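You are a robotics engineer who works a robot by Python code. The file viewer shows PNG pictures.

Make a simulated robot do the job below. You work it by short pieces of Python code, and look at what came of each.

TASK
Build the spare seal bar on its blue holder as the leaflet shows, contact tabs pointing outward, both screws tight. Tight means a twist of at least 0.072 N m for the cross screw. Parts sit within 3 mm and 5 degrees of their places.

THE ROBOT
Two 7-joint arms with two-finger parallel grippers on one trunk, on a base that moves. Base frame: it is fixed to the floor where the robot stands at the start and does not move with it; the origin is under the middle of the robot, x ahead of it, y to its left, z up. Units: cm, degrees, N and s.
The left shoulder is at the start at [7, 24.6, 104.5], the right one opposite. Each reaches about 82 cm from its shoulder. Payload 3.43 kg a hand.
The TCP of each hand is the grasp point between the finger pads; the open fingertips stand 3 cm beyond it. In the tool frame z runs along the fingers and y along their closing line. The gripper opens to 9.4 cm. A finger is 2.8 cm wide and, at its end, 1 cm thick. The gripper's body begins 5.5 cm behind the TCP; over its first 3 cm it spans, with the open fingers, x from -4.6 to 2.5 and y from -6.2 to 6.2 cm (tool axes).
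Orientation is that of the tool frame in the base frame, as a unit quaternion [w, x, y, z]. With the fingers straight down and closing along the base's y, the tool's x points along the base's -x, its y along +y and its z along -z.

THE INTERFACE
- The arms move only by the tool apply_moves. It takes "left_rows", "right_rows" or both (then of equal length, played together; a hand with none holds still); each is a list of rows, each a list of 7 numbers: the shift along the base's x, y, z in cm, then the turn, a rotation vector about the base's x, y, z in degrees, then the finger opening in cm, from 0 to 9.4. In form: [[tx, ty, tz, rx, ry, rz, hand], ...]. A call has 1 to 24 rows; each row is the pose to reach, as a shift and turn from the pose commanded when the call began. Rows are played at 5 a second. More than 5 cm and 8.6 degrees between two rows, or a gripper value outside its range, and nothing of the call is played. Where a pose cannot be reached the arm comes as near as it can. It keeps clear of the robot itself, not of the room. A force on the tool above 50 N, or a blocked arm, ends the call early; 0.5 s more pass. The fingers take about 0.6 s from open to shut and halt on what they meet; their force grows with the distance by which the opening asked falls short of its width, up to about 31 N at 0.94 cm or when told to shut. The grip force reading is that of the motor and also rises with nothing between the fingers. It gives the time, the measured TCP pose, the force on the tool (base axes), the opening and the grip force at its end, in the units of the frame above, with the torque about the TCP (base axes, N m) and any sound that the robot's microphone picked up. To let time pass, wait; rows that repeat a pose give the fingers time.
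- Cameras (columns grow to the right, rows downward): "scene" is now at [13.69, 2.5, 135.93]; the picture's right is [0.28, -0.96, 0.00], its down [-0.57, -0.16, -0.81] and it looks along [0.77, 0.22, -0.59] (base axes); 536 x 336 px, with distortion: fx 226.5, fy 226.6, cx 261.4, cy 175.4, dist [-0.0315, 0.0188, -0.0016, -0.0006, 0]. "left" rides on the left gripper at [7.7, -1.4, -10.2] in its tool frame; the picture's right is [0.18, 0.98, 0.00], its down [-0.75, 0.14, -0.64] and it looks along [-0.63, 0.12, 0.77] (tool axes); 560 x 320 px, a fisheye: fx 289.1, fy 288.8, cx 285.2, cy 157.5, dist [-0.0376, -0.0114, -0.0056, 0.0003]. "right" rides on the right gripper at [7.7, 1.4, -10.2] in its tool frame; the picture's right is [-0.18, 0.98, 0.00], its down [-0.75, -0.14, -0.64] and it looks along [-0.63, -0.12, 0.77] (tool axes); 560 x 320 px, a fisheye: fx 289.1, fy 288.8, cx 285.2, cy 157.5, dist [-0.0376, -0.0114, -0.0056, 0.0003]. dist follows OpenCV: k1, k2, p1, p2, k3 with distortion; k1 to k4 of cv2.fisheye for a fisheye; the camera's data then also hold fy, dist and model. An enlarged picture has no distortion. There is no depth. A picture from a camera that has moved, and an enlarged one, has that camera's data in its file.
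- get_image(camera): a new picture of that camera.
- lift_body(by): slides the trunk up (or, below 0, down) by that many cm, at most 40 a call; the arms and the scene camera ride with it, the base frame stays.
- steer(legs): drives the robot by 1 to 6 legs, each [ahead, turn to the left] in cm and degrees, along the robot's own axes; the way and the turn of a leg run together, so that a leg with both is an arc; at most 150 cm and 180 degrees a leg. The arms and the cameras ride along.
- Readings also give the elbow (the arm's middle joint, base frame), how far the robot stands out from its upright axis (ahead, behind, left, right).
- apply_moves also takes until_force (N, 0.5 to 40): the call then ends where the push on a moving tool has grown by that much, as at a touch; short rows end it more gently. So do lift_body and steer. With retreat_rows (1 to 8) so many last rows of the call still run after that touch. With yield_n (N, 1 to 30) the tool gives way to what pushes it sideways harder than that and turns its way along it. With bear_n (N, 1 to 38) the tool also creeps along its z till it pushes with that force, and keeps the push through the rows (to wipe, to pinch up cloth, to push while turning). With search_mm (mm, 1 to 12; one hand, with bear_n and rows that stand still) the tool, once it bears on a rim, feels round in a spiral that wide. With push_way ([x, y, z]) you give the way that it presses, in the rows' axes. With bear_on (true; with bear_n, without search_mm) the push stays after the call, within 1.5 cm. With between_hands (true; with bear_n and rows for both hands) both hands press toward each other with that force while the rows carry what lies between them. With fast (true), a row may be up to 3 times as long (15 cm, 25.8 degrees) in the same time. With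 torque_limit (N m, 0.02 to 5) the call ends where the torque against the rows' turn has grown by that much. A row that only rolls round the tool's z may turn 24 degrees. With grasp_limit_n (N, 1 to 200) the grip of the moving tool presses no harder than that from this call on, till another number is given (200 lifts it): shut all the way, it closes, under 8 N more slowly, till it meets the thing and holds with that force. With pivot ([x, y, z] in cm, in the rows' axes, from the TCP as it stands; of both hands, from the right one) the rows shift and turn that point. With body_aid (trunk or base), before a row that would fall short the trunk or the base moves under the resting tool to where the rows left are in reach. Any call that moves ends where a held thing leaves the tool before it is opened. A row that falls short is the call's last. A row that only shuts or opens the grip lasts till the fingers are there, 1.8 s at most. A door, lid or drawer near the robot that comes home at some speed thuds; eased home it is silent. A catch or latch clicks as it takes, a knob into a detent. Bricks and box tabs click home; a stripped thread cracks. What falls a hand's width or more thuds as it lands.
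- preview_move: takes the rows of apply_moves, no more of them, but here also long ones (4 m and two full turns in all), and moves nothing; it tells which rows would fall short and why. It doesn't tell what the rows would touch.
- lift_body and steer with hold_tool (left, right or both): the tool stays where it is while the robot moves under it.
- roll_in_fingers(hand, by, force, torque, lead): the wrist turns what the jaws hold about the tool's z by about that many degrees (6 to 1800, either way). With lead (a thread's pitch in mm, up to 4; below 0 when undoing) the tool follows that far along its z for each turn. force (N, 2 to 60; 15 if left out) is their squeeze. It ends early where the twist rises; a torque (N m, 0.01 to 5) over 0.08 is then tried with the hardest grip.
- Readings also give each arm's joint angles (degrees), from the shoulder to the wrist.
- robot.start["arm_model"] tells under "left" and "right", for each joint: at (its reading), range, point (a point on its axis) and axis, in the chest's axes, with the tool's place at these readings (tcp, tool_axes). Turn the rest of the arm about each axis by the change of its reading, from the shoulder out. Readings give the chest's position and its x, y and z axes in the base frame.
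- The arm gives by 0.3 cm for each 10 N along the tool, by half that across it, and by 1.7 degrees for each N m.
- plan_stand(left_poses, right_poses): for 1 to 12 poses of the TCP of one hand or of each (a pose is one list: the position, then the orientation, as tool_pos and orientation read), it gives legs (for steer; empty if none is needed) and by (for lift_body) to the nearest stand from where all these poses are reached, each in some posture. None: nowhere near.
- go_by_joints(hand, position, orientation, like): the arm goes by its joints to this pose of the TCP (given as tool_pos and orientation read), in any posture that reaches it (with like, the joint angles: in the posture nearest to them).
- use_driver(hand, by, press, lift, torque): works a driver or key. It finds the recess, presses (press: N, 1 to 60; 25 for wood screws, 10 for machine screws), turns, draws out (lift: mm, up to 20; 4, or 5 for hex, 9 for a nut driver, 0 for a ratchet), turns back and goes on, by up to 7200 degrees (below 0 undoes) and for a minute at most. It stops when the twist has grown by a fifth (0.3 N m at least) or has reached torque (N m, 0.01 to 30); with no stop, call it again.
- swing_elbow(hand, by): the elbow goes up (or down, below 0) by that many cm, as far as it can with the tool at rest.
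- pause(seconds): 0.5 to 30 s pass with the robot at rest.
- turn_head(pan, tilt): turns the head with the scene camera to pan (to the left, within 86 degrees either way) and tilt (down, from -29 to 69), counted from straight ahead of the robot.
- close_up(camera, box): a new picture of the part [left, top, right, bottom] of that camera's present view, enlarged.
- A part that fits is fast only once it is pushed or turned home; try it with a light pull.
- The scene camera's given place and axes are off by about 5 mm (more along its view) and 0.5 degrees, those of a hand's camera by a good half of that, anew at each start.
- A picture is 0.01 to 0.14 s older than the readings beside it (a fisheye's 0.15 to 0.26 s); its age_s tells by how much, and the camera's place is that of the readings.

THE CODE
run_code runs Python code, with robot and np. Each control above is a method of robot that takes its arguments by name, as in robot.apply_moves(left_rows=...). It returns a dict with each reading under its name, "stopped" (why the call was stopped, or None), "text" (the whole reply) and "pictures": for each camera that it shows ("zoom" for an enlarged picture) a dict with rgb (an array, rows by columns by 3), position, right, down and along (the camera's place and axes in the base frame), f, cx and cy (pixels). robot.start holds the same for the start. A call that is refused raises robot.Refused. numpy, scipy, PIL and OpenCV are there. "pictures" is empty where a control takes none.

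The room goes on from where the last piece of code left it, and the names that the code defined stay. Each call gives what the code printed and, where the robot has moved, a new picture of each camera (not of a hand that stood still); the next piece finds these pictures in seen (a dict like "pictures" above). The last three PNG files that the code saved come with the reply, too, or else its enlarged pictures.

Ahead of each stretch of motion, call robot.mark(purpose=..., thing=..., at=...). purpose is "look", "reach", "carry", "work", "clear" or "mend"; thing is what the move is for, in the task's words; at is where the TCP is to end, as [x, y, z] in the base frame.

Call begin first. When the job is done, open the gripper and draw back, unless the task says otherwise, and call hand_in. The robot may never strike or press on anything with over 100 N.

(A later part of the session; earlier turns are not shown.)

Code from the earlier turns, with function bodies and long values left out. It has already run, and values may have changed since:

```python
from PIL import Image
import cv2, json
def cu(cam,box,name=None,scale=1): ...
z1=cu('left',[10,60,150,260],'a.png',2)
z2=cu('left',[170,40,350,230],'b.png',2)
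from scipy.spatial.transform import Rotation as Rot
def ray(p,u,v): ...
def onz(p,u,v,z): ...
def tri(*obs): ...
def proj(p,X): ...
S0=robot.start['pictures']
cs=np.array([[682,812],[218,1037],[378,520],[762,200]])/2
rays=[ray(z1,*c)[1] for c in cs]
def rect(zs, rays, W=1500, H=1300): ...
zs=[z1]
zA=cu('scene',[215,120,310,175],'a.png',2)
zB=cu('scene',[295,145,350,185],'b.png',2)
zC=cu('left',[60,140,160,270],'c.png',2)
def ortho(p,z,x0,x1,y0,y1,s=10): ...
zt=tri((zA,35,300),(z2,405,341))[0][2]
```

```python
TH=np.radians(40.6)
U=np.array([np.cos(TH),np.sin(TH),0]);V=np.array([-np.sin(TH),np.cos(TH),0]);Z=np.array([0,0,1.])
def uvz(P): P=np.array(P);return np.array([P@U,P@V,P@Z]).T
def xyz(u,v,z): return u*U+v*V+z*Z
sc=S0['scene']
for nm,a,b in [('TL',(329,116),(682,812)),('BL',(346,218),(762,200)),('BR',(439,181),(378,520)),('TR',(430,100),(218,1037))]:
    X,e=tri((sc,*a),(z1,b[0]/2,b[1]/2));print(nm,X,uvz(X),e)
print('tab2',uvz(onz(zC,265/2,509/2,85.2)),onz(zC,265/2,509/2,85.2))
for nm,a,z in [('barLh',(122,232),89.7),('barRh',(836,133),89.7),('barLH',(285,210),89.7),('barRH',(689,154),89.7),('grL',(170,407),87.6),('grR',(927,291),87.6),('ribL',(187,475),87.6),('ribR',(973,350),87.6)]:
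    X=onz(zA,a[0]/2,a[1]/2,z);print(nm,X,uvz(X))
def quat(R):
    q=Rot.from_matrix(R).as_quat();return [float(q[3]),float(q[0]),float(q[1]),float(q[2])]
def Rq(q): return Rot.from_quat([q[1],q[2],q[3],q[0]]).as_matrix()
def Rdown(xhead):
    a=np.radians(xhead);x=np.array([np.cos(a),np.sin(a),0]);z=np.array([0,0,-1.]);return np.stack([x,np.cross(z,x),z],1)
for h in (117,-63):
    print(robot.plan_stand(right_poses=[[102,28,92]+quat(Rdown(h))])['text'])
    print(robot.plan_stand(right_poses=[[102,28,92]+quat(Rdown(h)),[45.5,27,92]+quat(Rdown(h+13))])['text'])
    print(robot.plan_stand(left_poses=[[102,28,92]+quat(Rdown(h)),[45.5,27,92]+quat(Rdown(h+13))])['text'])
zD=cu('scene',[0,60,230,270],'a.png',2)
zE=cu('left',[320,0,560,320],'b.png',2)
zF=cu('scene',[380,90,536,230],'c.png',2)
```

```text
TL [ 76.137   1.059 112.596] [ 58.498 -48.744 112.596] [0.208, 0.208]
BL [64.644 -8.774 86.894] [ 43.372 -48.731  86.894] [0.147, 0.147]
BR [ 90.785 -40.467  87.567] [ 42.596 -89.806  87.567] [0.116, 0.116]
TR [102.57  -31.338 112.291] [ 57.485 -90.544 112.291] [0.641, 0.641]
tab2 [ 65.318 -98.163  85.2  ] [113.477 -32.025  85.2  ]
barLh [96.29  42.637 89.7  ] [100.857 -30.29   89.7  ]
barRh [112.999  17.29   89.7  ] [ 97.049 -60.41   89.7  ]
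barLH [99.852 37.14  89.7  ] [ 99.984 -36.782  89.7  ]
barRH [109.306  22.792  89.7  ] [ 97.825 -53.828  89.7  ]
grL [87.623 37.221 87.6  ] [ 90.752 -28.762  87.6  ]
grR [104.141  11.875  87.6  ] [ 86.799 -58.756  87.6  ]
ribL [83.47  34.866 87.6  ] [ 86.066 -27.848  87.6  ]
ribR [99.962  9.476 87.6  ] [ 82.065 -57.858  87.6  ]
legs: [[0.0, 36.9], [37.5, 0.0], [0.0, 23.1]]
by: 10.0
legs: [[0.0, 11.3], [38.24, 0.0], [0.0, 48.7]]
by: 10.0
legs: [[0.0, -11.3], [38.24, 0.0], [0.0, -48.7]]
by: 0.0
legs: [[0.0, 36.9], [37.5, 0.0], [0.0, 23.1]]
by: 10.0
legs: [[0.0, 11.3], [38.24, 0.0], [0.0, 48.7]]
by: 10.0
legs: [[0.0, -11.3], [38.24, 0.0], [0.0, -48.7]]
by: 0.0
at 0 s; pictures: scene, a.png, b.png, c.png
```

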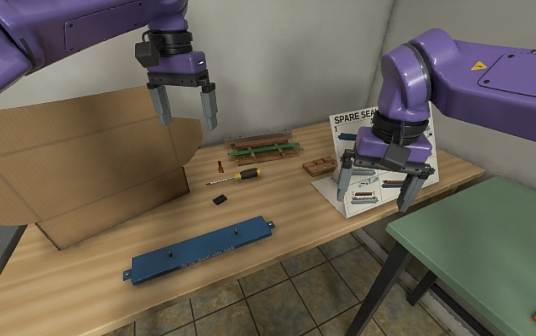

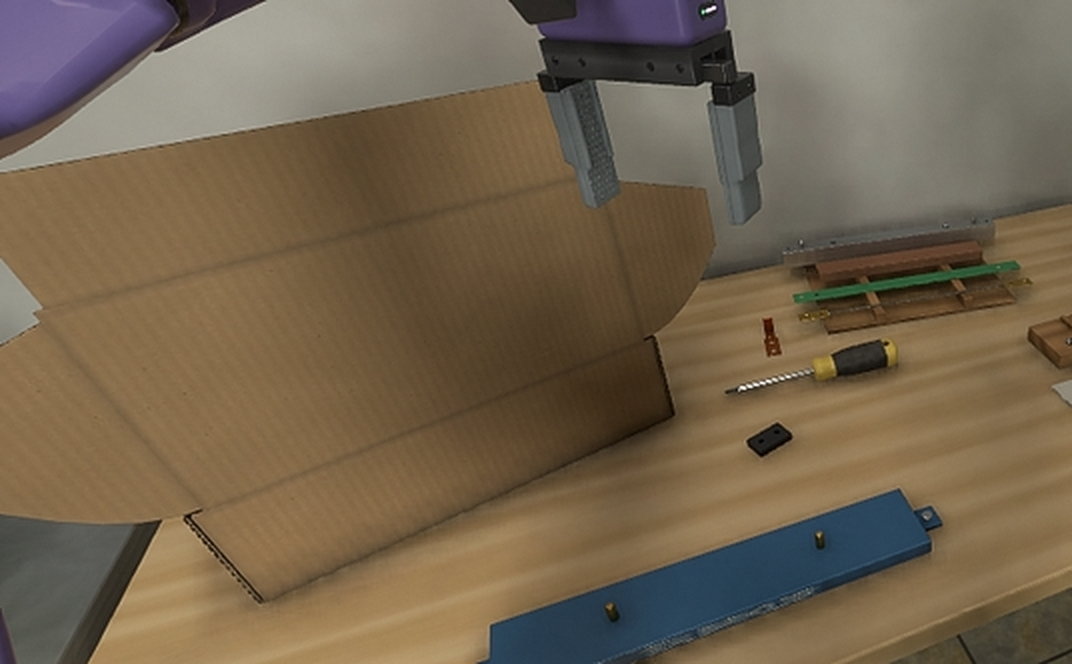

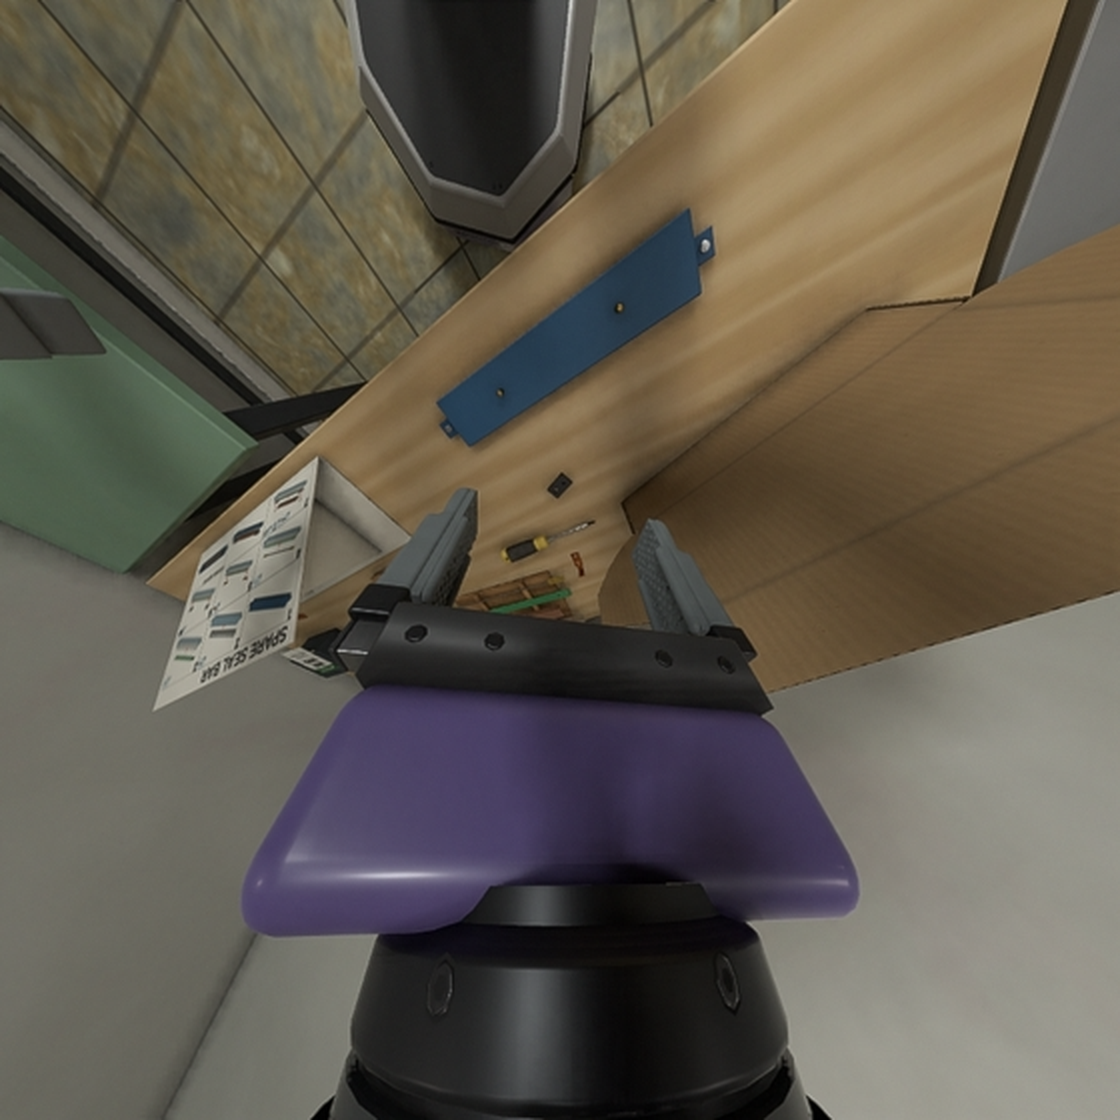

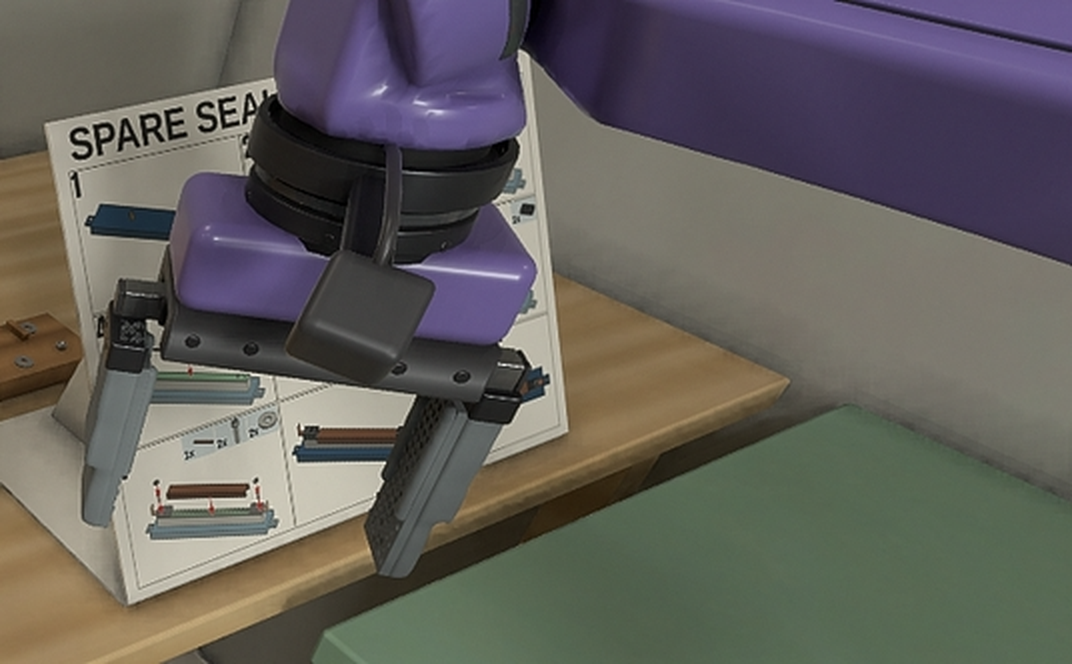

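```python
zG=cu('left',[0,0,560,100],'a.png',2)
zH=cu('right',[0,0,560,100],'b.png',2)
print({a:b for a,b in zG.items() if a!='rgb'})
Image.fromarray(ortho(zE,85.5,10,120,-60,90,8)).save('c.png')
```

```text
{'position': array([ 43.55,  26.91, 130.27]), 'right': array([-0.184,  0.983,  0.   ]), 'down': array([0.754, 0.141, 0.642]), 'along': array([ 0.631,  0.118, -0.767]), 'f': 130.6, 'cx': 279.8, 'cy': 279.8, 'age_s': 0.19}
at 0 s; pictures: a.png, b.png, c.png
```

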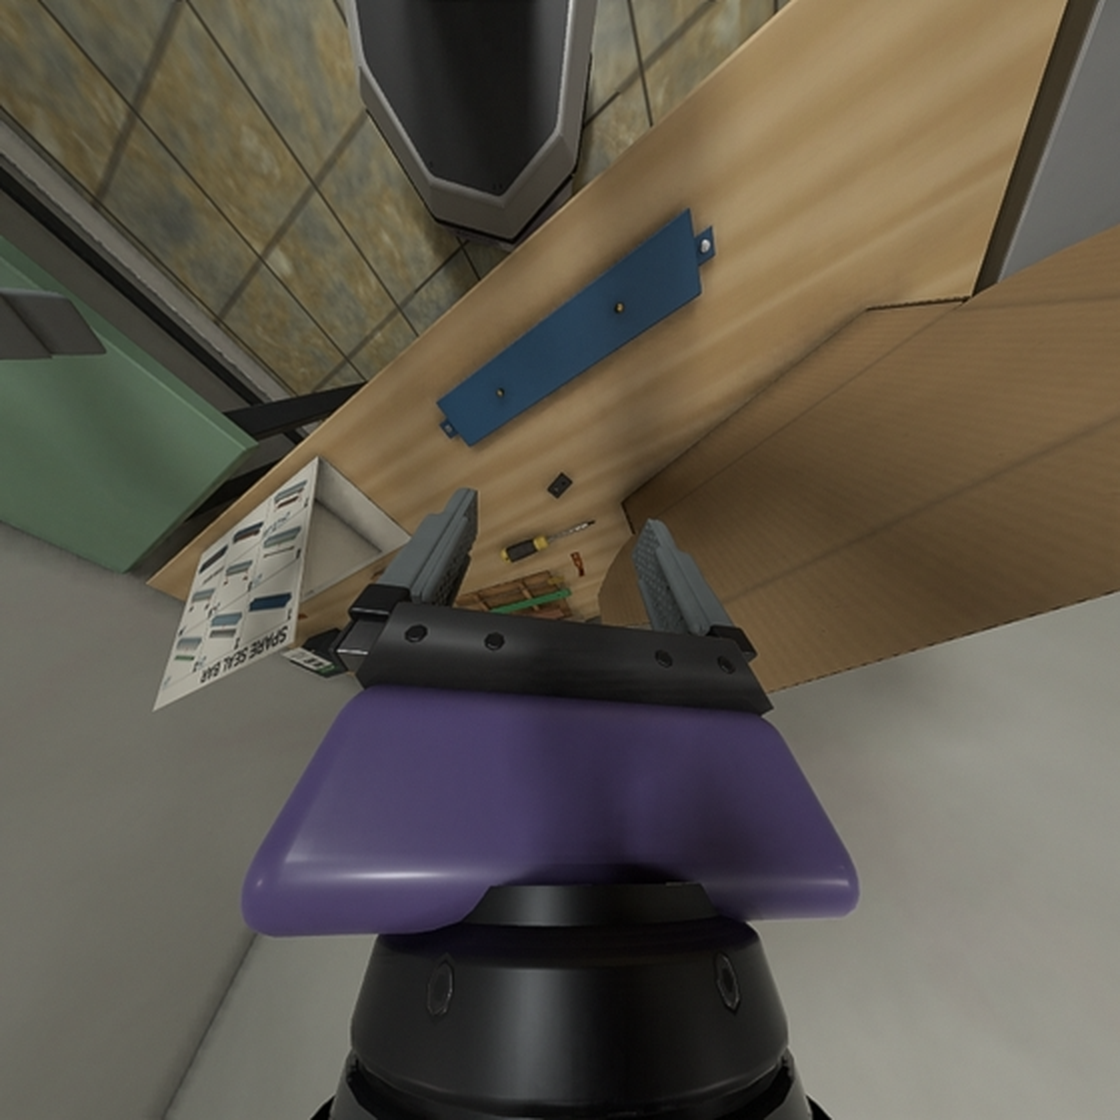

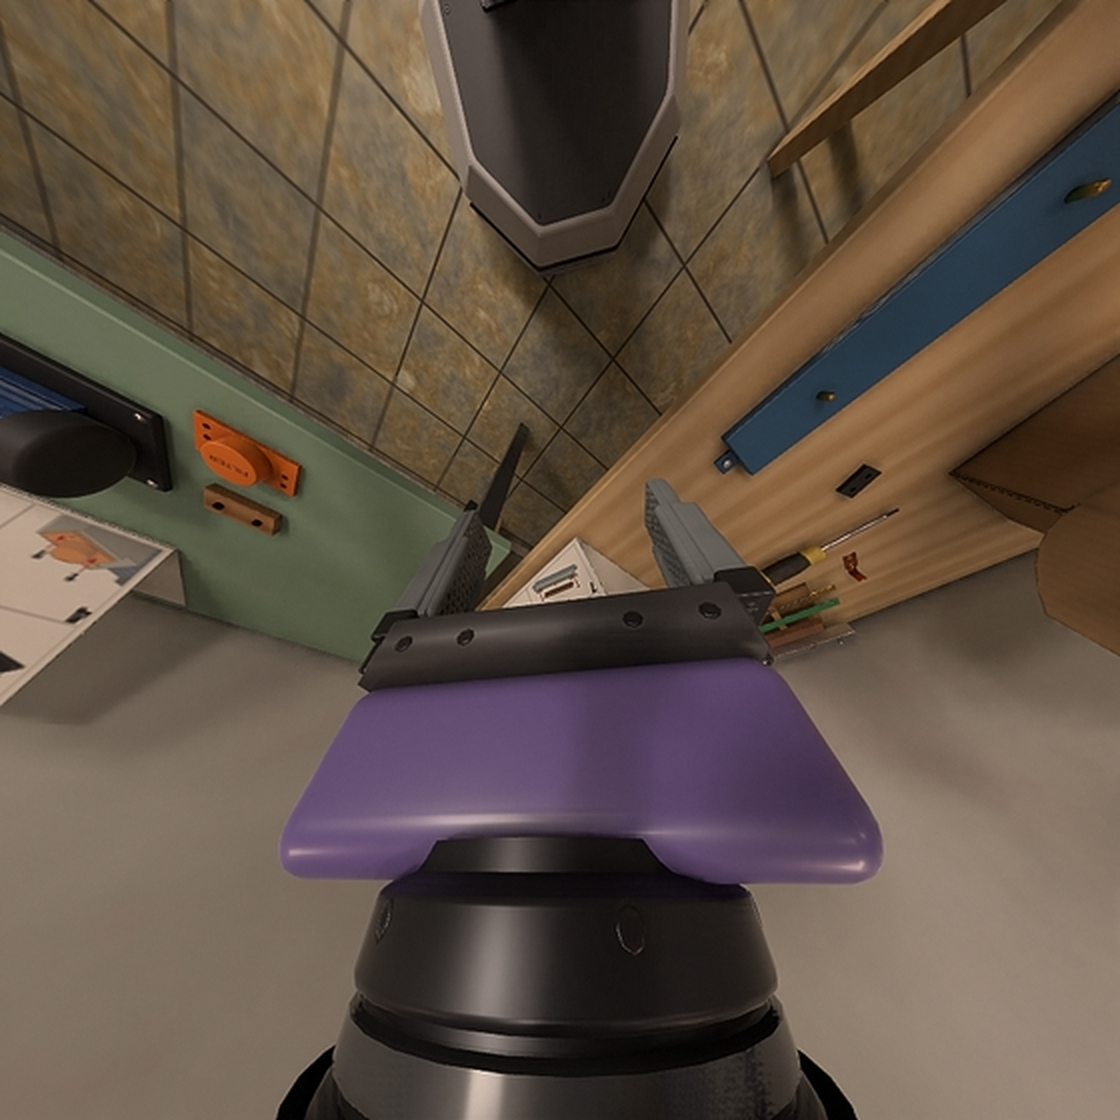

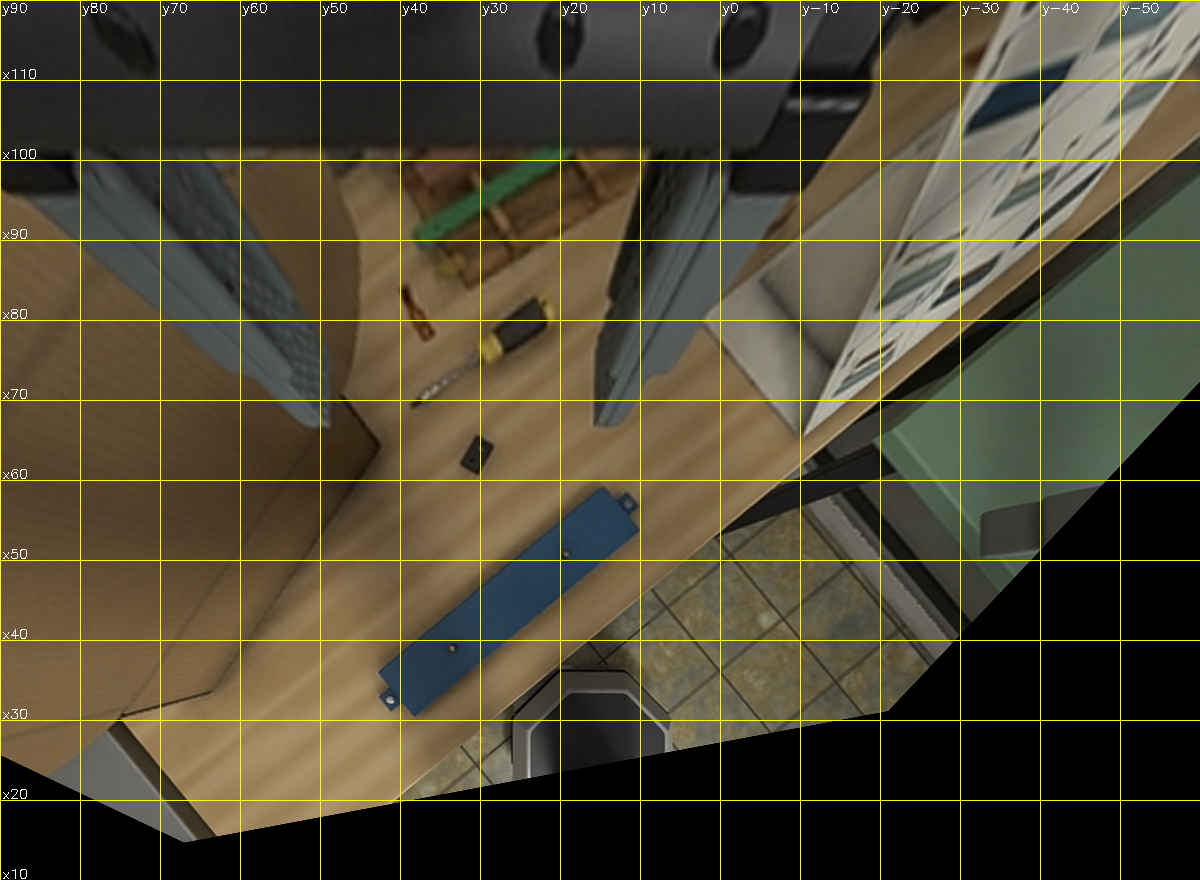

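```python
def T2(*obs,n=''):
    X,e=tri(*[(p,u/2,v/2) for p,u,v in obs]);print(n,X,'uvz',uvz(X),e);return X
T2((zG,503,198),(zH,609,207),n='base top front left?')
T2((zG,432,178),(zH,541,226),n='base top front right?')
T2((zG,558,148),(zH,668,98),n='base top left')
T2((zG,369,62),(zH,478,148),n='base top right')
T2((zG,622,502),(zH,952,474),(zD,674,414),n='carton bottom R')
T2((zG,635,533),(zH,1076,507),(zD,652,337),n='carton ear root')
T2((zH,1036,558),(zD,715,245),n='ear1')
T2((zH,1046,614),(zD,706,188),n='ear2')
T2((zG,866,309),(zD,262,601),n='carton bottom L')
T2((zG,258,447),(zH,516,549),(zF,318,638),n='green corner')
T2((zG,619,306),(zH,1106,184),(zD,611,605),n='pinL top')
T2((zG,500,392),(zH,830,396),(zD,820,533),n='pinR top')
print('table leg',uvz(onz(zH,771/2,165/2,0)), 'green leg',uvz(onz(zH,524/2,426/2,0)))
# carton plane
A=np.array([64.5,42.8,85.8]);B=np.array([33.5,63.5,85.8])
for c in [(540,82),(0,172),(570,182),(35,312)]:
    o,d=ray(zD,c[0]/2,c[1]/2);n=np.cross(B-A,Z);t=(A-o)@n/(d@n);print(c,o+t*d,uvz(o+t*d))
AM=robot.start['arm_model']
def fk(h,q,all_=False):
    m=AM[h];R=np.eye(3);t=np.zeros(3);pts=[]
    for i in range(7):
        a=np.array(m['axis'][i]);a=a/np.linalg.norm(a);p=np.array(m['point'][i])
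        pts.append(R@p+t)
        Ri=Rot.from_rotvec(a*np.radians(q[i]-m['at'][i])).as_matrix()
        t=R@(p-Ri@p)+t;R=R@Ri
    P=R@np.array(m['tcp'])+t;Rt=R@np.array(m['tool_axes']).T
    return (P,Rt,np.array(pts)) if all_ else (P,Rt)
print(fk('left',robot.start['left_joint angles']))
for h in ('left','right'): print(fk(h,[0,0,0,0,0,0,0],True))
```

```text
base top front left? [19.675  8.419 24.544] uvz [20.417 -6.412 24.544] [0.095, 0.095]
base top front right? [20.342 -7.303 27.54 ] uvz [ 10.693 -18.783  27.54 ] [0.296, 0.296]
base top left [ 9.751 20.372 25.026] uvz [20.661  9.122 25.026] [0.897, 0.897]
base top right [  8.981 -17.304  28.947] uvz [ -4.442 -18.983  28.947] [0.41, 0.41]
carton bottom R [63.717 42.476 86.253] uvz [76.021 -9.215 86.253] [0.216, 0.324, 0.461]
carton ear root [63.132 42.364 96.867] uvz [75.504 -8.919 96.867] [0.466, 0.339, 0.54]
ear1 [ 65.092  34.838 103.977] uvz [ 72.094 -15.909 103.977] [2.233, 2.233]
ear2 [ 72.394  39.504 105.864] uvz [ 80.675 -17.118 105.864] [2.437, 2.437]
carton bottom L [33.556 64.035 84.794] uvz [67.15  26.783 84.794] [0.216, 0.216]
green corner [ 66.046 -19.814  85.321] uvz [ 37.252 -58.025  85.321] [0.243, 0.456, 0.649]
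pinL top [39.188 32.926 89.219] uvz [51.182 -0.503 89.219] [0.163, 0.29, 0.341]
pinR top [50.073 20.01  89.014] uvz [ 51.041 -17.393  89.014] [0.11, 0.125, 0.118]
table leg [47.618 32.002  0.   ] green leg [ 31.712 -62.335   0.   ]
(540, 82) [ 61.03   45.117 120.998] [ 75.699  -5.461 120.998]
(0, 172) [ 36.596  61.433 121.11 ] [ 67.765  22.828 121.11 ]
(570, 182) [ 61.107  45.066 112.865] [ 75.724  -5.549 112.865]
(35, 312) [ 34.283  62.977 113.01 ] [ 67.014  25.506 113.01 ]
(array([51.347, 28.361, 15.644]), array([[-1.   ,  0.   , -0.   ],
       [ 0.   ,  1.   ,  0.001],
       [ 0.   ,  0.001, -1.   ]]))
(array([  7.018,  24.627, -81.395]), array([[-1., -0.,  0.],
       [-0.,  1.,  0.],
       [-0.,  0., -1.]]), array([[  6.99 ,  17.7  ,   0.01 ],
       [  6.99 ,  24.62 ,   0.011],
       [  6.994,  24.622,  -8.679],
       [  4.038,  24.624, -28.944],
       [  7.001,  24.627, -39.651],
       [  7.009,  24.63 , -62.395],
       [  7.01 ,  24.628, -67.895]]))
(array([  7.002, -24.625, -81.391]), array([[-1.,  0.,  0.],
       [ 0.,  1.,  0.],
       [-0.,  0., -1.]]), array([[  6.99 , -17.71 ,   0.01 ],
       [  6.99 , -24.63 ,   0.009],
       [  6.988, -24.638,  -8.674],
       [  4.026, -24.634, -28.94 ],
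       [  6.997, -24.626, -39.649],
       [  7.   , -24.626, -62.391],
       [  7.002, -24.624, -67.891]]))
at 0 s; pictures: none, as the robot has not moved
```

```python
robot.mark(purpose='look',thing='blue holder and the room in front of the table',at=[48.05,-8.39,110.57])
r=robot.turn_head(pan=10,tilt=66)
print(r['text'])
p=robot.get_image(camera='scene')['pictures']['scene'];S1=p
print({a:b for a,b in p.items() if a!='rgb'})
Image.fromarray(p['rgb']).resize((1072,672),Image.LANCZOS).save('a.png')
```

```text
time: 1.4
left_tool_pos: [51.36, 28.41, 120.1]
left_orientation: [0.0, 0.001, 1.0, 0.0]
left_contact_force: [-0.1, -0.5, -0.4]
left_torque: [0.04, -0.01, 0.0]
left_finger_gap: 9.38
left_finger_force: 0.1
left_joint angles: [160.3, 15.1, 16.3, 62.8, 24.7, -125.9, 51.5]
left_elbow: [19.22, 31.4, 130.13]
right_tool_pos: [48.05, -8.39, 110.57]
right_orientation: [0.0, 0.0, 1.0, -0.001]
right_contact_force: [0.6, -0.6, 0.5]
right_torque: [-0.05, -0.02, 0.02]
right_finger_gap: 9.39
right_finger_force: 0.2
right_joint angles: [143.9, 20.2, 59.0, 82.5, 102.8, 112.4, -167.9]
right_elbow: [24.97, -32.12, 126.42]
trunk travel left (down, up): [-62.5, 21.5]
robot x, y, heading: [-0.27, -0.07, 0.0]
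stands out: [57.4, 27.2, 37.8, 40.1]
chest position: [0.09, 0.02, 104.51]
chest axes: [[1.0, 0.0, -0.0002], [0.0, 1.0, 0.0], [0.0002, 0.0, 1.0]]
head pan, tilt: [9.9, 66.0]
{'position': array([ 11.01,   1.06, 131.92]), 'right': array([ 0.173, -0.985,  0.   ]), 'down': array([-0.9  , -0.158, -0.406]), 'along': array([ 0.4  ,  0.07 , -0.914]), 'f': 226.5, 'cx': 261.4, 'cy': 175.4, 'fy': 226.6, 'dist': array([-0.032,  0.019, -0.002, -0.001,  0.   ]), 'model': 'radial', 'age_s': 0.106}
at 1 s; pictures: scene, a.png
```

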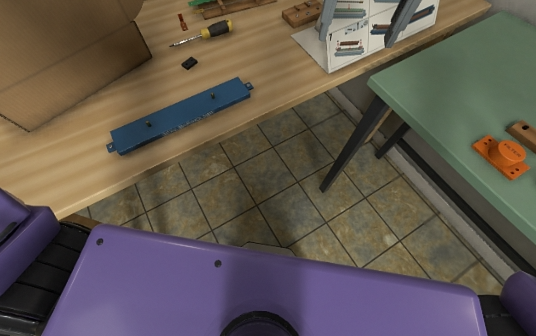

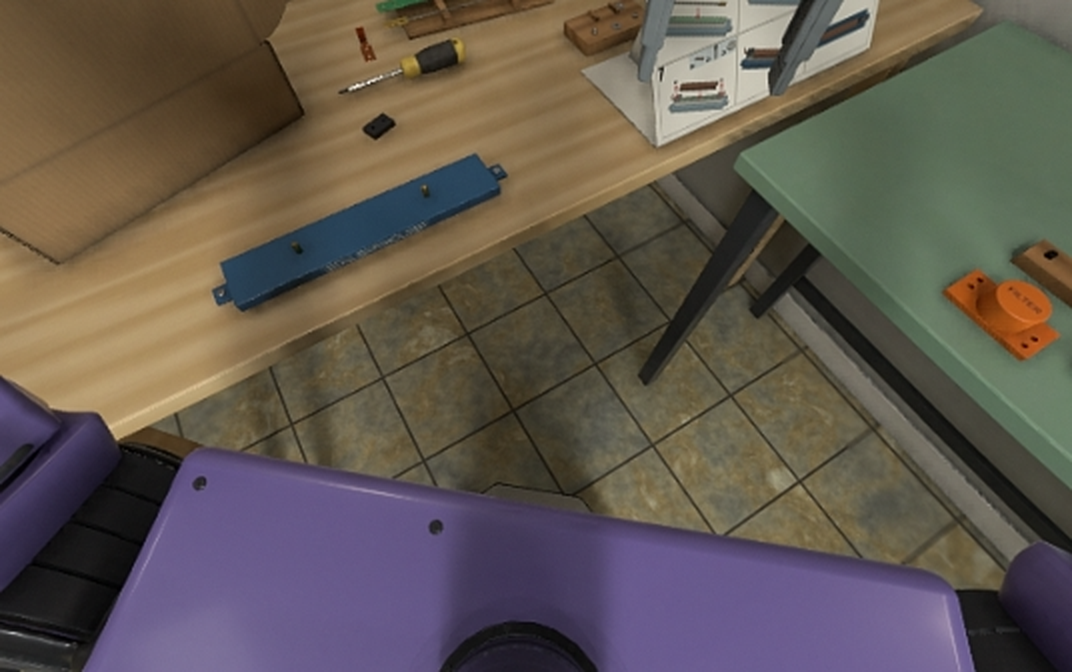

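```python
from scipy.optimize import least_squares
print(onz(S1,275,253,112),onz(S1,97,225,112),onz(S1,268,243,20))
def ik(h,P,R,q0,w=0.002):
    lo,hi=np.array(AM[h]['range']).T
    q0=np.clip(np.array(q0,float),lo+1e-3,hi-1e-3)
    def f(q):
        p,r=fk(h,q);return np.r_[p-P,Rot.from_matrix(r@R.T).as_rotvec()*30,w*(q-q0)]
    s=least_squares(f,q0,bounds=(lo,hi),max_nfev=60)
    return s.x,np.linalg.norm(s.fun[:6])
def Rz(a): return Rot.from_euler('z',a,degrees=True).as_matrix()
def Rd(rel): return Rdown(40.6+rel)   # tool x heading relative to table normal U (90 = +V)
def track(h,q,poses,stand,show=True):
    C=xyz(stand[0],stand[1],stand[2]);Rc=Rz(40.6+stand[3])
    P0,R0=fk(h,q)
    for nm,P,R in poses:
        P1=Rc.T@(xyz(*P)-C);R1=Rc.T@R
        rv=Rot.from_matrix(R1@R0.T).as_rotvec()
        for t in np.linspace(0,1,7)[1:]:
            q,e=ik(h,P0+(P1-P0)*t,Rot.from_rotvec(rv*t).as_matrix()@R0,q)
        P0,R0=P1,R1
        pts=fk(h,q,True)[2]
        if show: print(nm,np.round(q),'err %.2f'%e,'elbow',np.round(uvz(Rc@pts[3]+C)))
    return q
qR=robot.start['right_joint angles'];qL=robot.start['left_joint angles']
st=(25.5,-27,122.5,22)
print('cam +v')
track('right',qR,[('bar',(99,-45,91),Rd(83)),('holder',(51,-9,93),Rd(90)),('Rend',(51,-22,94),Rd(90)),('Lend',(51,4,94),Rd(90)),('Lend180',(51,4,94),Rd(180)),('Rend180',(51,-22,94),Rd(180)),('screw',(68,-60,92),Rd(160)),('tab2',(65,-98,90),Rd(120))],st)
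print('cam -v')
track('right',qR,[('bar',(99,-45,91),Rd(-97)),('holder',(51,-9,93),Rd(-90)),('Rend',(51,-22,94),Rd(-90)),('Lend',(51,4,94),Rd(-90))],st)
print('left')
track('left',qL,[('Lend',(51,4,94),Rd(180)),('Lend',(51,4,94),Rd(90)),('Rend',(51,-22,94),Rd(90)),('blk',(68,-18,90),Rd(150)),('tab',(84,-23,90),Rd(150))],st)
```

```text
[ 12.913   0.234 112.   ] [ 12.461  16.1   112.   ] [25.657  0.411 20.   ]
cam +v
bar [ 97.  39.  43.  50. 104.  75. -83.] err 0.00 elbow [ 70. -54. 123.]
holder [106.  -1.  62. 110.  79.  68.  18.] err 0.00 elbow [ 66. -34. 129.]
Rend [114.  17.  54. 137.  69.  64.  28.] err 0.00 elbow [ 68. -43. 133.]
Lend [100. -21.  65.  76.  86.  77.   1.] err 0.00 elbow [ 60. -26. 126.]
Lend180 [101. -21.  65.  76.  87.  77. -89.] err 0.00 elbow [ 60. -25. 126.]
Rend180 [115.  17.  54. 137.  70.  63. -62.] err 0.00 elbow [ 68. -43. 133.]
screw [  65.  116.   86.  130.   60.   74. -143.] err 0.00 elbow [ 43. -76. 127.]
tab2 [  77.  116.   67.   65.   90.   71. -172.] err 2.07 elbow [ 42. -76. 124.]
cam -v
bar [ 122.   18.   -9.   95.   90.    1. -172.] err 14.85 elbow [ 68. -47. 134.]
holder [ 119.   -9.   55.  110.   97.   53. -161.] err 0.00 elbow [ 62. -31. 135.]
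Rend [ 130.    5.   47.  137.   86.   43. -147.] err 0.00 elbow [ 63. -39. 139.]
Lend [ 105.  -21.   63.   80.   90.   71. -172.] err 1.77 elbow [ 60. -26. 128.]
left
Lend [144.  10.  14. 134. -48. -23.  41.] err 0.00 elbow [ 39.   9. 144.]
Lend [137.  29.  21. 134. -67. -42. -28.] err 0.00 elbow [ 36.  18. 140.]
Rend [130. -13.  55. 121. -54. -43.   7.] err 0.00 elbow [ 47.  -1. 139.]
blk [116. -18.  39.  85. -31. -49.  30.] err 0.00 elbow [ 50.  -2. 132.]
tab [ 74. -23.  90.  31. -76. -92.  30.] err 3.91 elbow [ 51.  -5. 116.]
at 1 s; pictures: none, as the robot has not moved
```

```python
print('column foot',onz(zH,495/2,10/2,27))
robot.mark(purpose='reach',thing='seal bar on the rack',at=[66.5,34.9,128.6])
r=robot.lift_body(by=18);print(r['stopped'])
r=robot.steer(legs=[[37.3,-12],[0,74.6]]);print(r['text'])
last=r
```

```text
column foot [-4.084 -9.679 27.   ]
None
time: 9.6
left_tool_pos: [35.49, 54.75, 138.19]
left_orientation: [0.0, -0.518, 0.855, -0.001]
left_contact_force: [0.0, 0.4, 0.3]
left_torque: [-0.04, 0.03, -0.05]
left_finger_gap: 9.38
left_finger_force: 0.1
left_joint angles: [160.3, 15.0, 16.2, 62.4, 25.2, -126.3, 51.6]
left_elbow: [17.93, 27.56, 147.67]
right_tool_pos: [66.61, 34.83, 128.64]
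right_orientation: [0.0, -0.517, 0.856, 0.0]
right_contact_force: [0.3, 0.0, 0.8]
right_torque: [-0.02, 0.03, 0.0]
right_finger_gap: 9.39
right_finger_force: 0.0
right_joint angles: [143.9, 20.3, 59.1, 82.4, 102.6, 112.7, -168.1]
right_elbow: [76.96, 3.02, 143.98]
trunk travel left (down, up): [-80.4, 3.6]
robot x, y, heading: [36.81, -3.73, 62.2]
stands out: [57.4, 27.2, 37.7, 40.2]
chest position: [36.8, -3.88, 122.29]
chest axes: [[0.4647, 0.8855, -0.0002], [-0.8855, 0.4647, 0.0005], [0.0005, -0.0001, 1.0]]
head pan, tilt: [9.9, 66.0]
at 10 s; pictures: scene, right, left
```

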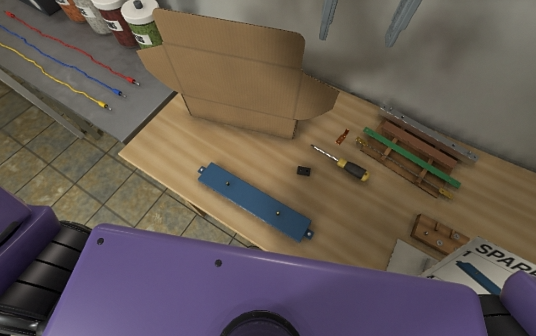

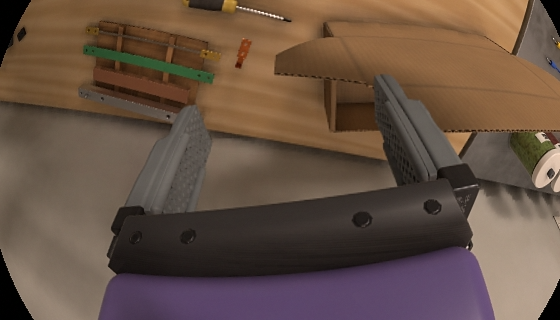

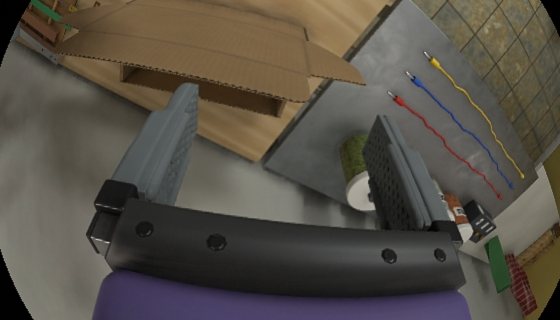

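```python
zI=cu('right',[0,0,90,90],'a.png',2)
zJ=cu('right',[75,0,225,130],'b.png',2)
zK=cu('scene',[345,95,490,205],'c.png',2)
```

```text
at 10 s; pictures: a.png, b.png, c.png
```

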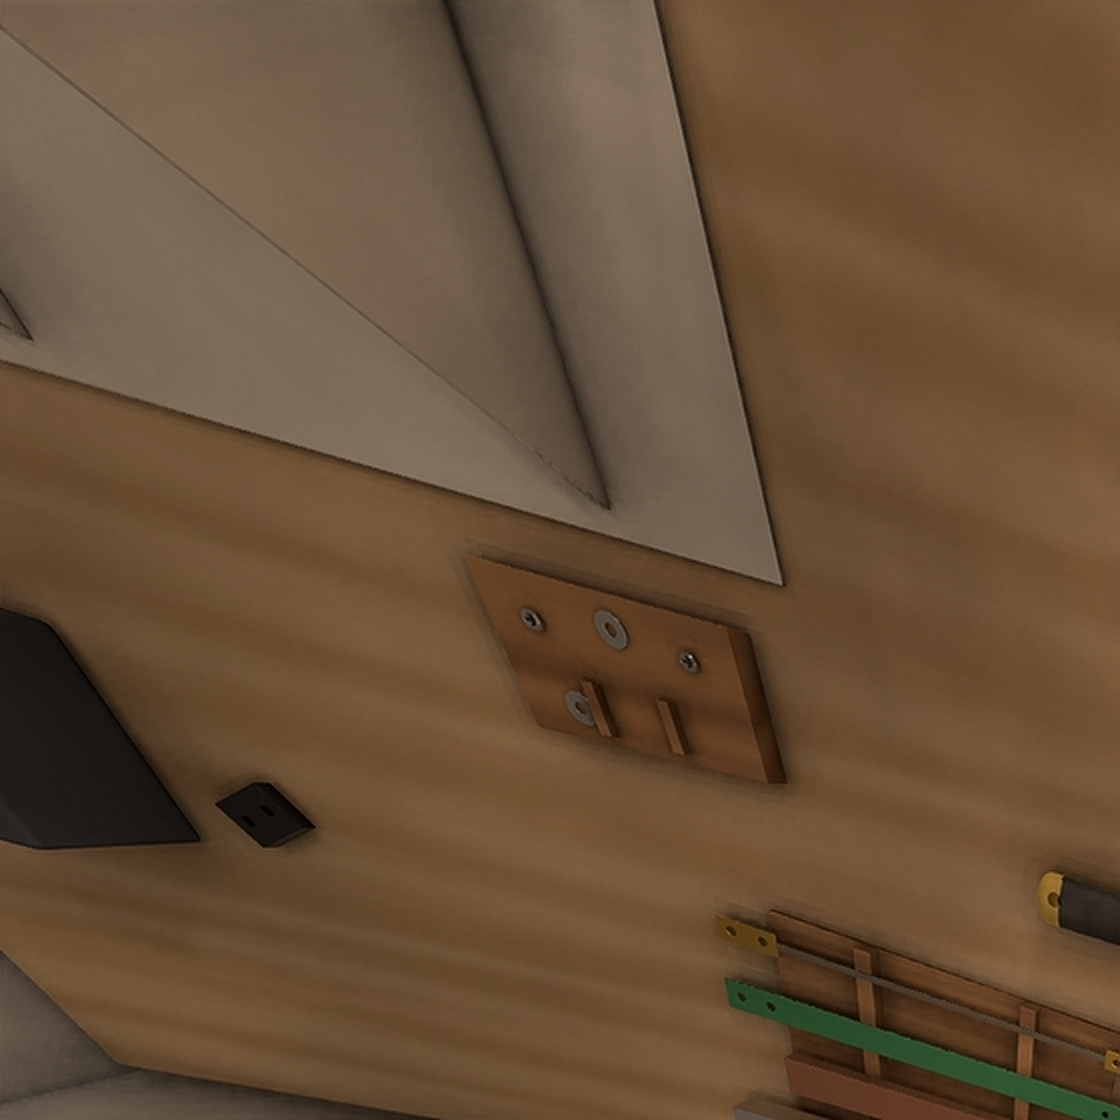

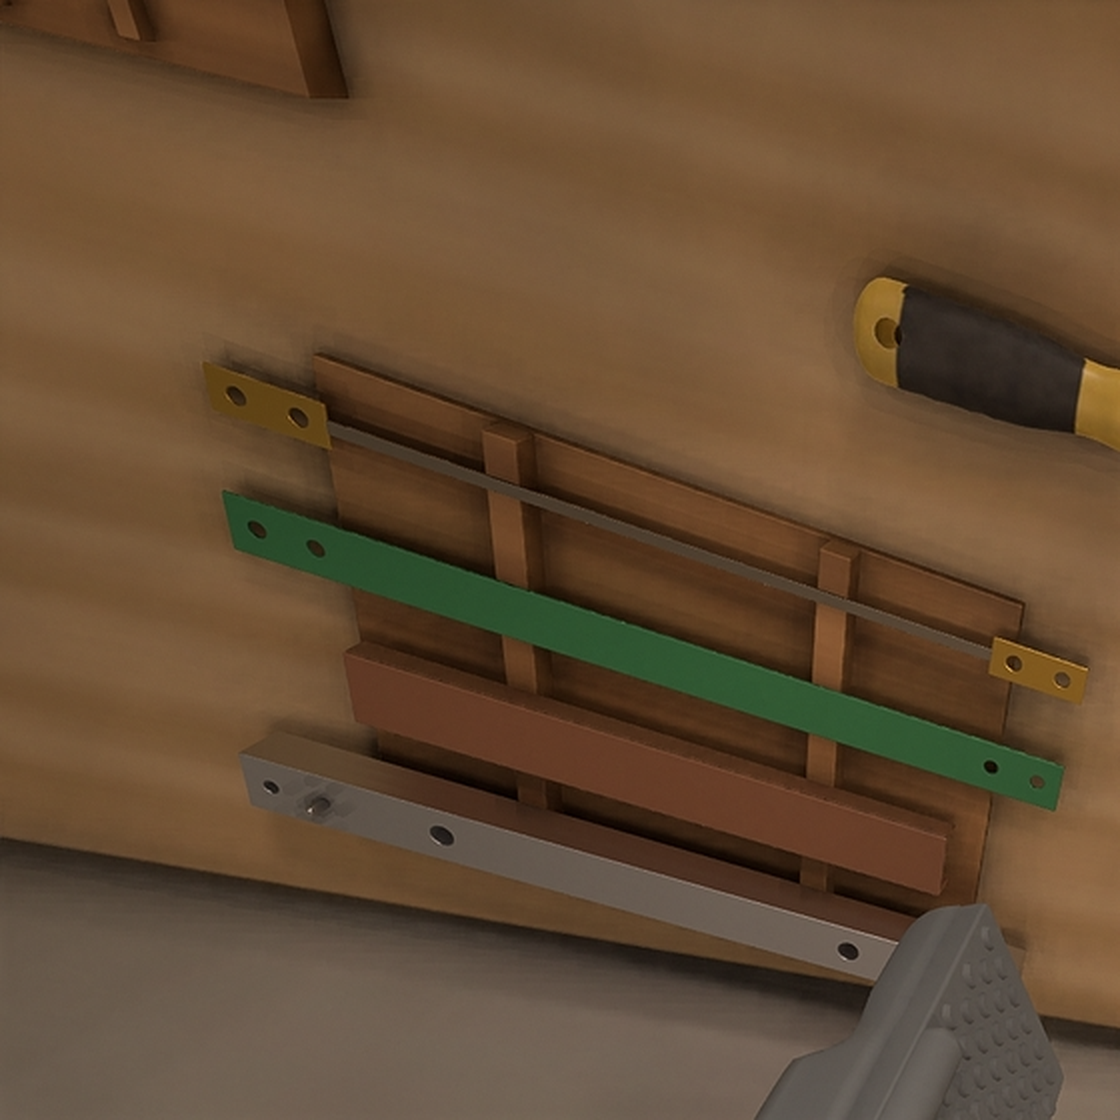

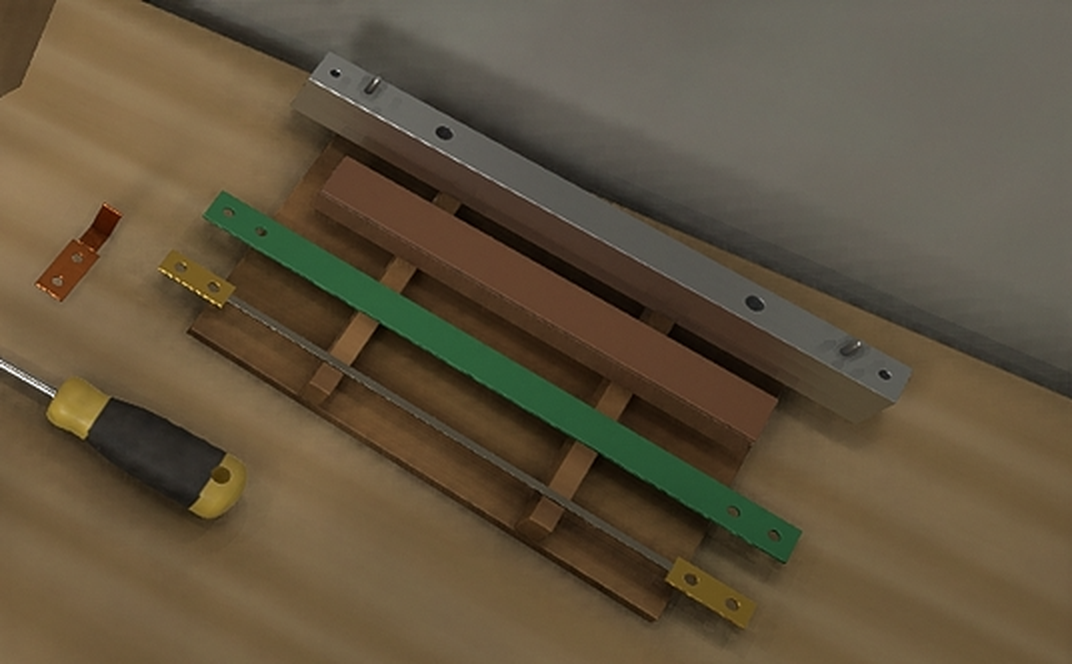

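```python
CAL={c:np.zeros(6) for c in ('scene','left','right')}   # rotvec(rad, cam frame), shift(cm, cam frame)
def camR(p):
    R=np.stack([p['right'],p['down'],p['along']],1).astype(float);u,s,vt=np.linalg.svd(R);return u@vt
def fix(p,cam=None):
    cam=cam or p['cam'];raw=p.get('raw',p);q=dict(raw);R=camR(raw);c=CAL[cam]
    R2=R@Rot.from_rotvec(c[:3]).as_matrix()
    q.update(position=np.array(raw['position'])+R@c[3:],right=R2[:,0],down=R2[:,1],along=R2[:,2],raw=raw,cam=cam);return q
def img(cam): return fix(robot.get_image(camera=cam)['pictures'][cam],cam)
def zoom(cam,X,w=None,full=None):
    full=full or img(cam);u,v=proj(full,X);W,H=(536,336) if cam=='scene' else (560,320)
    w=w or (89 if cam=='scene' else 93);h=w*336/536 if cam=='scene' else min(w,H)
    l=int(np.clip(u-w/2,0,W-w));t=int(np.clip(v-h/2,0,H-h))
    return fix(cu(cam,[l,t,l+w,t+int(h)]),cam)
def patch(p,X,half=1.0,s=100,ax=None):
    a,b=ax if ax is not None else (-V,-U)   # picture right, picture down
    n=int(2*half*s);g=(np.arange(n)-(n-1)/2)/s
    P=np.array(X)[None,None]+g[None,:,None]*a+g[:,None,None]*b
    uv=proj(p,P.reshape(-1,3)).reshape(n,n,2).astype(np.float32)
    return cv2.remap(p['rgb'],uv[...,0],uv[...,1],cv2.INTER_CUBIC),P
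def circ(p,X,rr,half=1.0,s=100,search=0.6,ax=None):
    im,P=patch(p,X,half,s,ax);n=im.shape[0];g=cv2.GaussianBlur(im.astype(np.float32),(0,0),1.5)
    gx=cv2.Sobel(g,cv2.CV_32F,1,0);gy=cv2.Sobel(g,cv2.CV_32F,0,1)
    th=np.linspace(0,2*np.pi,48,endpoint=False);best=(-1,)
    E=[np.sqrt(np.sqrt(((gx*np.cos(t)+gy*np.sin(t))**2).sum(2))) for t in th]
    m=int(search*s);c=n//2
    for r in np.arange(rr[0]*s,rr[1]*s+.1,1.0):
        S=np.zeros((n,n),np.float32)
        for t,e in zip(th,E):
            S+=cv2.warpAffine(e,np.float32([[1,0,r*np.cos(t)],[0,1,r*np.sin(t)]]),(n,n),flags=cv2.WARP_INVERSE_MAP|cv2.INTER_LINEAR)
        Sw=S[c-m:c+m+1,c-m:c+m+1];i,j=np.unravel_index(Sw.argmax(),Sw.shape)
        if Sw[i,j]>best[0]: best=(Sw[i,j],i+c-m,j+c-m,r)
    _,i,j,r=best;v=np.clip(im.astype(float)*min(3,200/max(1,np.percentile(im,98))),0,255).astype(np.uint8)
    for t in th[::4]: cv2.circle(v,(int(round(j+r*np.cos(t))),int(round(i+r*np.sin(t)))),1,(255,0,0),-1)
    return P[i,j],r/s,v
def montage(ims,name,cols=6,labels=None):
    h=max(i.shape[0] for i in ims);w=max(i.shape[1] for i in ims);cols=min(cols,len(ims));rows=-(-len(ims)//cols)
    M=np.zeros((rows*h,cols*w,3),np.uint8)
    for k,i in enumerate(ims):
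        i=np.ascontiguousarray(i).copy()
        if labels: cv2.putText(i,str(labels[k]),(3,13),0,.45,(255,255,0),1)
        M[k//cols*h:k//cols*h+i.shape[0],k%cols*w:k%cols*w+i.shape[1]]=i
    Image.fromarray(M).save(name)
OBS=[]
def addobs(nm,p,X=None,uv=None,sig=1.0):
    if uv is None: uv=proj(p,X)
    raw=p.get('raw',p);R=camR(raw);d=ray(dict(raw,right=R[:,0],down=R[:,1],along=R[:,2]),*uv)[1]
    OBS.append(dict(n=nm,cam=p['cam'],o=np.array(raw['position'],float),R=R,d=R.T@d,sig=sig))
zA,z2,zJ,zK,zI,zB=fix(zA,'scene'),fix(z2,'left'),fix(zJ,'right'),fix(zK,'scene'),fix(zI,'right'),fix(zB,'scene')
clk={'barL':dict(A=(122,232),K=(335,73)),'barR':dict(A=(836,133),K=(884,374),J=(271,787)),'barHL':dict(A=(285,210),K=(444,133),J=(848,951)),'barHR':dict(A=(689,154),K=(755,303),J=(441,835)),
'grL':dict(A=(170,407),K=(228,212),J=(1037,781),L=(760,897)),'grL2':dict(A=(224,398),K=(261,231),J=(990,766),L=(714,909)),'grR':dict(A=(927,291),K=(774,535),J=(257,529)),'grR2':dict(A=(880,299),K=(733,511),J=(316,548)),
'ribL':dict(A=(187,475),K=(181,266),J=(1062,680),L=(723,816)),'ribL2':dict(A=(243,466),K=(214,287),J=(1013,663),L=(674,829)),'ribR':dict(A=(973,350),K=(733,604),J=(236,395)),'ribR2':dict(A=(924,357),K=(691,579),J=(299,417)),
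'tab1a':dict(A=(70,600),K=(58,281),L=(810,682)),'tab1b':dict(A=(63,568),K=(77,257),L=(826,720))}
PZ=dict(A=zA,K=zK,J=zJ,L=z2)
ims=[];lab=[]
for nm,d in clk.items():
    X,e=tri(*[(PZ[k],(u-.5)/2,(v-.5)/2) for k,(u,v) in d.items()]);print(nm,uvz(X),e)
    for k,(u,v) in d.items():
        Xg=onz(PZ[k],(u-.5)/2,(v-.5)/2,X[2])
        if k in 'KJ': p=zoom(PZ[k]['cam'],Xg)
        else: p=PZ[k]
        Xc,r,vv=circ(p,Xg,(.17,.38),half=.7,search=.15);addobs(nm,p,Xc,sig=2 if k=='A' else 1);ims.append(vv);lab.append('%s %s %.2f'%(nm,k,r))
montage(ims,'a.png',9,lab)
```

```text
barL [101.328 -30.188  89.588] [0.209, 0.209]
barR [ 95.38  -59.21   90.909] [0.245, 0.447, 0.218]
barHL [ 99.238 -36.493  90.368] [0.222, 0.386, 0.262]
barHR [ 96.409 -52.962  90.783] [0.258, 0.439, 0.227]
grL [ 90.129 -28.653  88.444] [0.395, 0.305, 0.089, 0.422]
grL2 [ 89.798 -30.608  88.509] [0.387, 0.315, 0.101, 0.384]
grR [ 85.654 -57.823  88.611] [0.207, 0.39, 0.197]
grR2 [ 85.975 -55.896  88.543] [0.214, 0.388, 0.189]
ribL [ 85.567 -27.753  88.363] [0.364, 0.288, 0.082, 0.393]
ribL2 [ 85.217 -29.718  88.408] [0.357, 0.269, 0.067, 0.383]
ribR [ 81.005 -56.936  88.583] [0.189, 0.379, 0.206]
ribR2 [ 81.298 -54.968  88.581] [0.179, 0.341, 0.179]
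tab1a [ 83.218 -22.577  85.937] [0.271, 0.268, 0.407]
tab1b [ 85.128 -22.875  86.015] [0.298, 0.308, 0.425]
at 10 s; pictures: a.png
```

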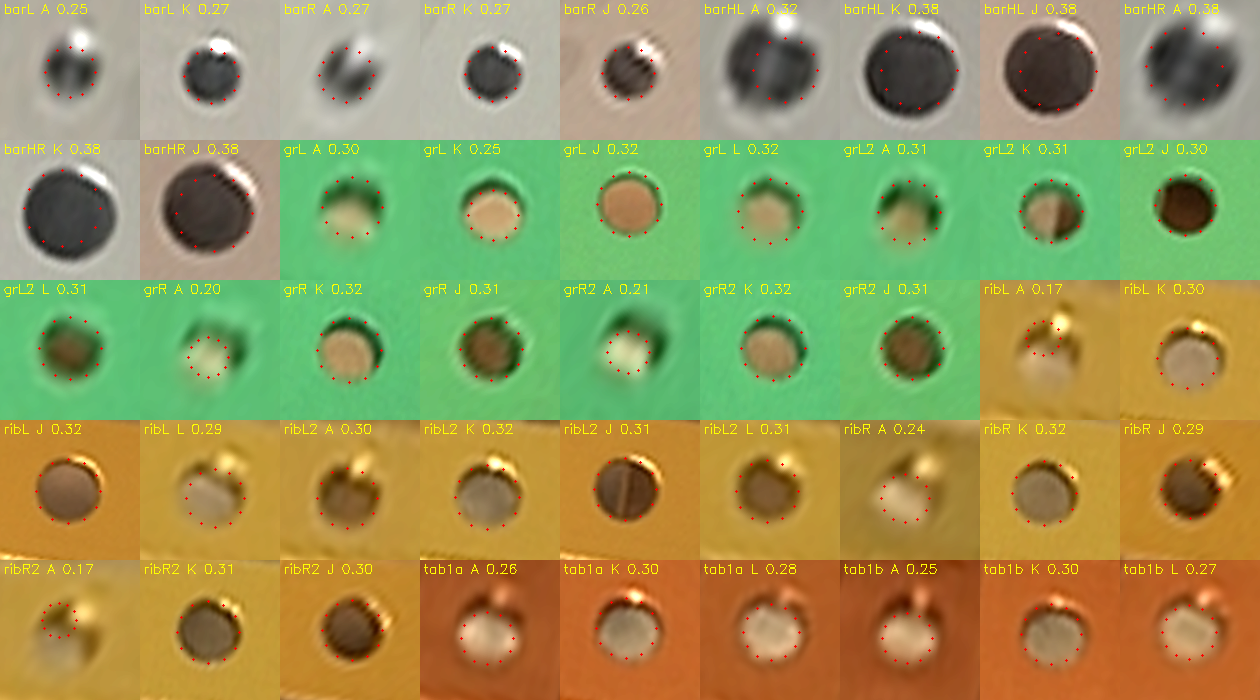

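```python
OBS.clear();ims=[];lab=[]
for nm,d in clk.items():
    X,e=tri(*[(PZ[k],(u-.5)/2,(v-.5)/2) for k,(u,v) in d.items()])
    rr=(.44,.48) if 'barH' in nm else (.25,.28) if 'bar' in nm else (.30,.32)
    for k,(u,v) in d.items():
        Xg=onz(PZ[k],(u-.5)/2,(v-.5)/2,X[2])
        p=zoom(PZ[k]['cam'],Xg) if k in 'KJ' else PZ[k]
        Xc,r,vv=circ(p,Xg,rr,half=.7,search=.1);addobs(nm,p,Xc,sig=2 if k=='A' else 1)
def save(p,name,scale=2):
    im=Image.fromarray(p['rgb']);im.resize((int(im.width*scale),int(im.height*scale)),Image.LANCZOS).save(name)
zM=zoom('scene',xyz(51,2,88));save(zM,'a.png')
zN=zoom('scene',xyz(51,-20,88));save(zN,'b.png')
zO=zoom('scene',xyz(69,-59,88));save(zO,'c.png')
```

```text
at 10 s; pictures: a.png, b.png, c.png
```

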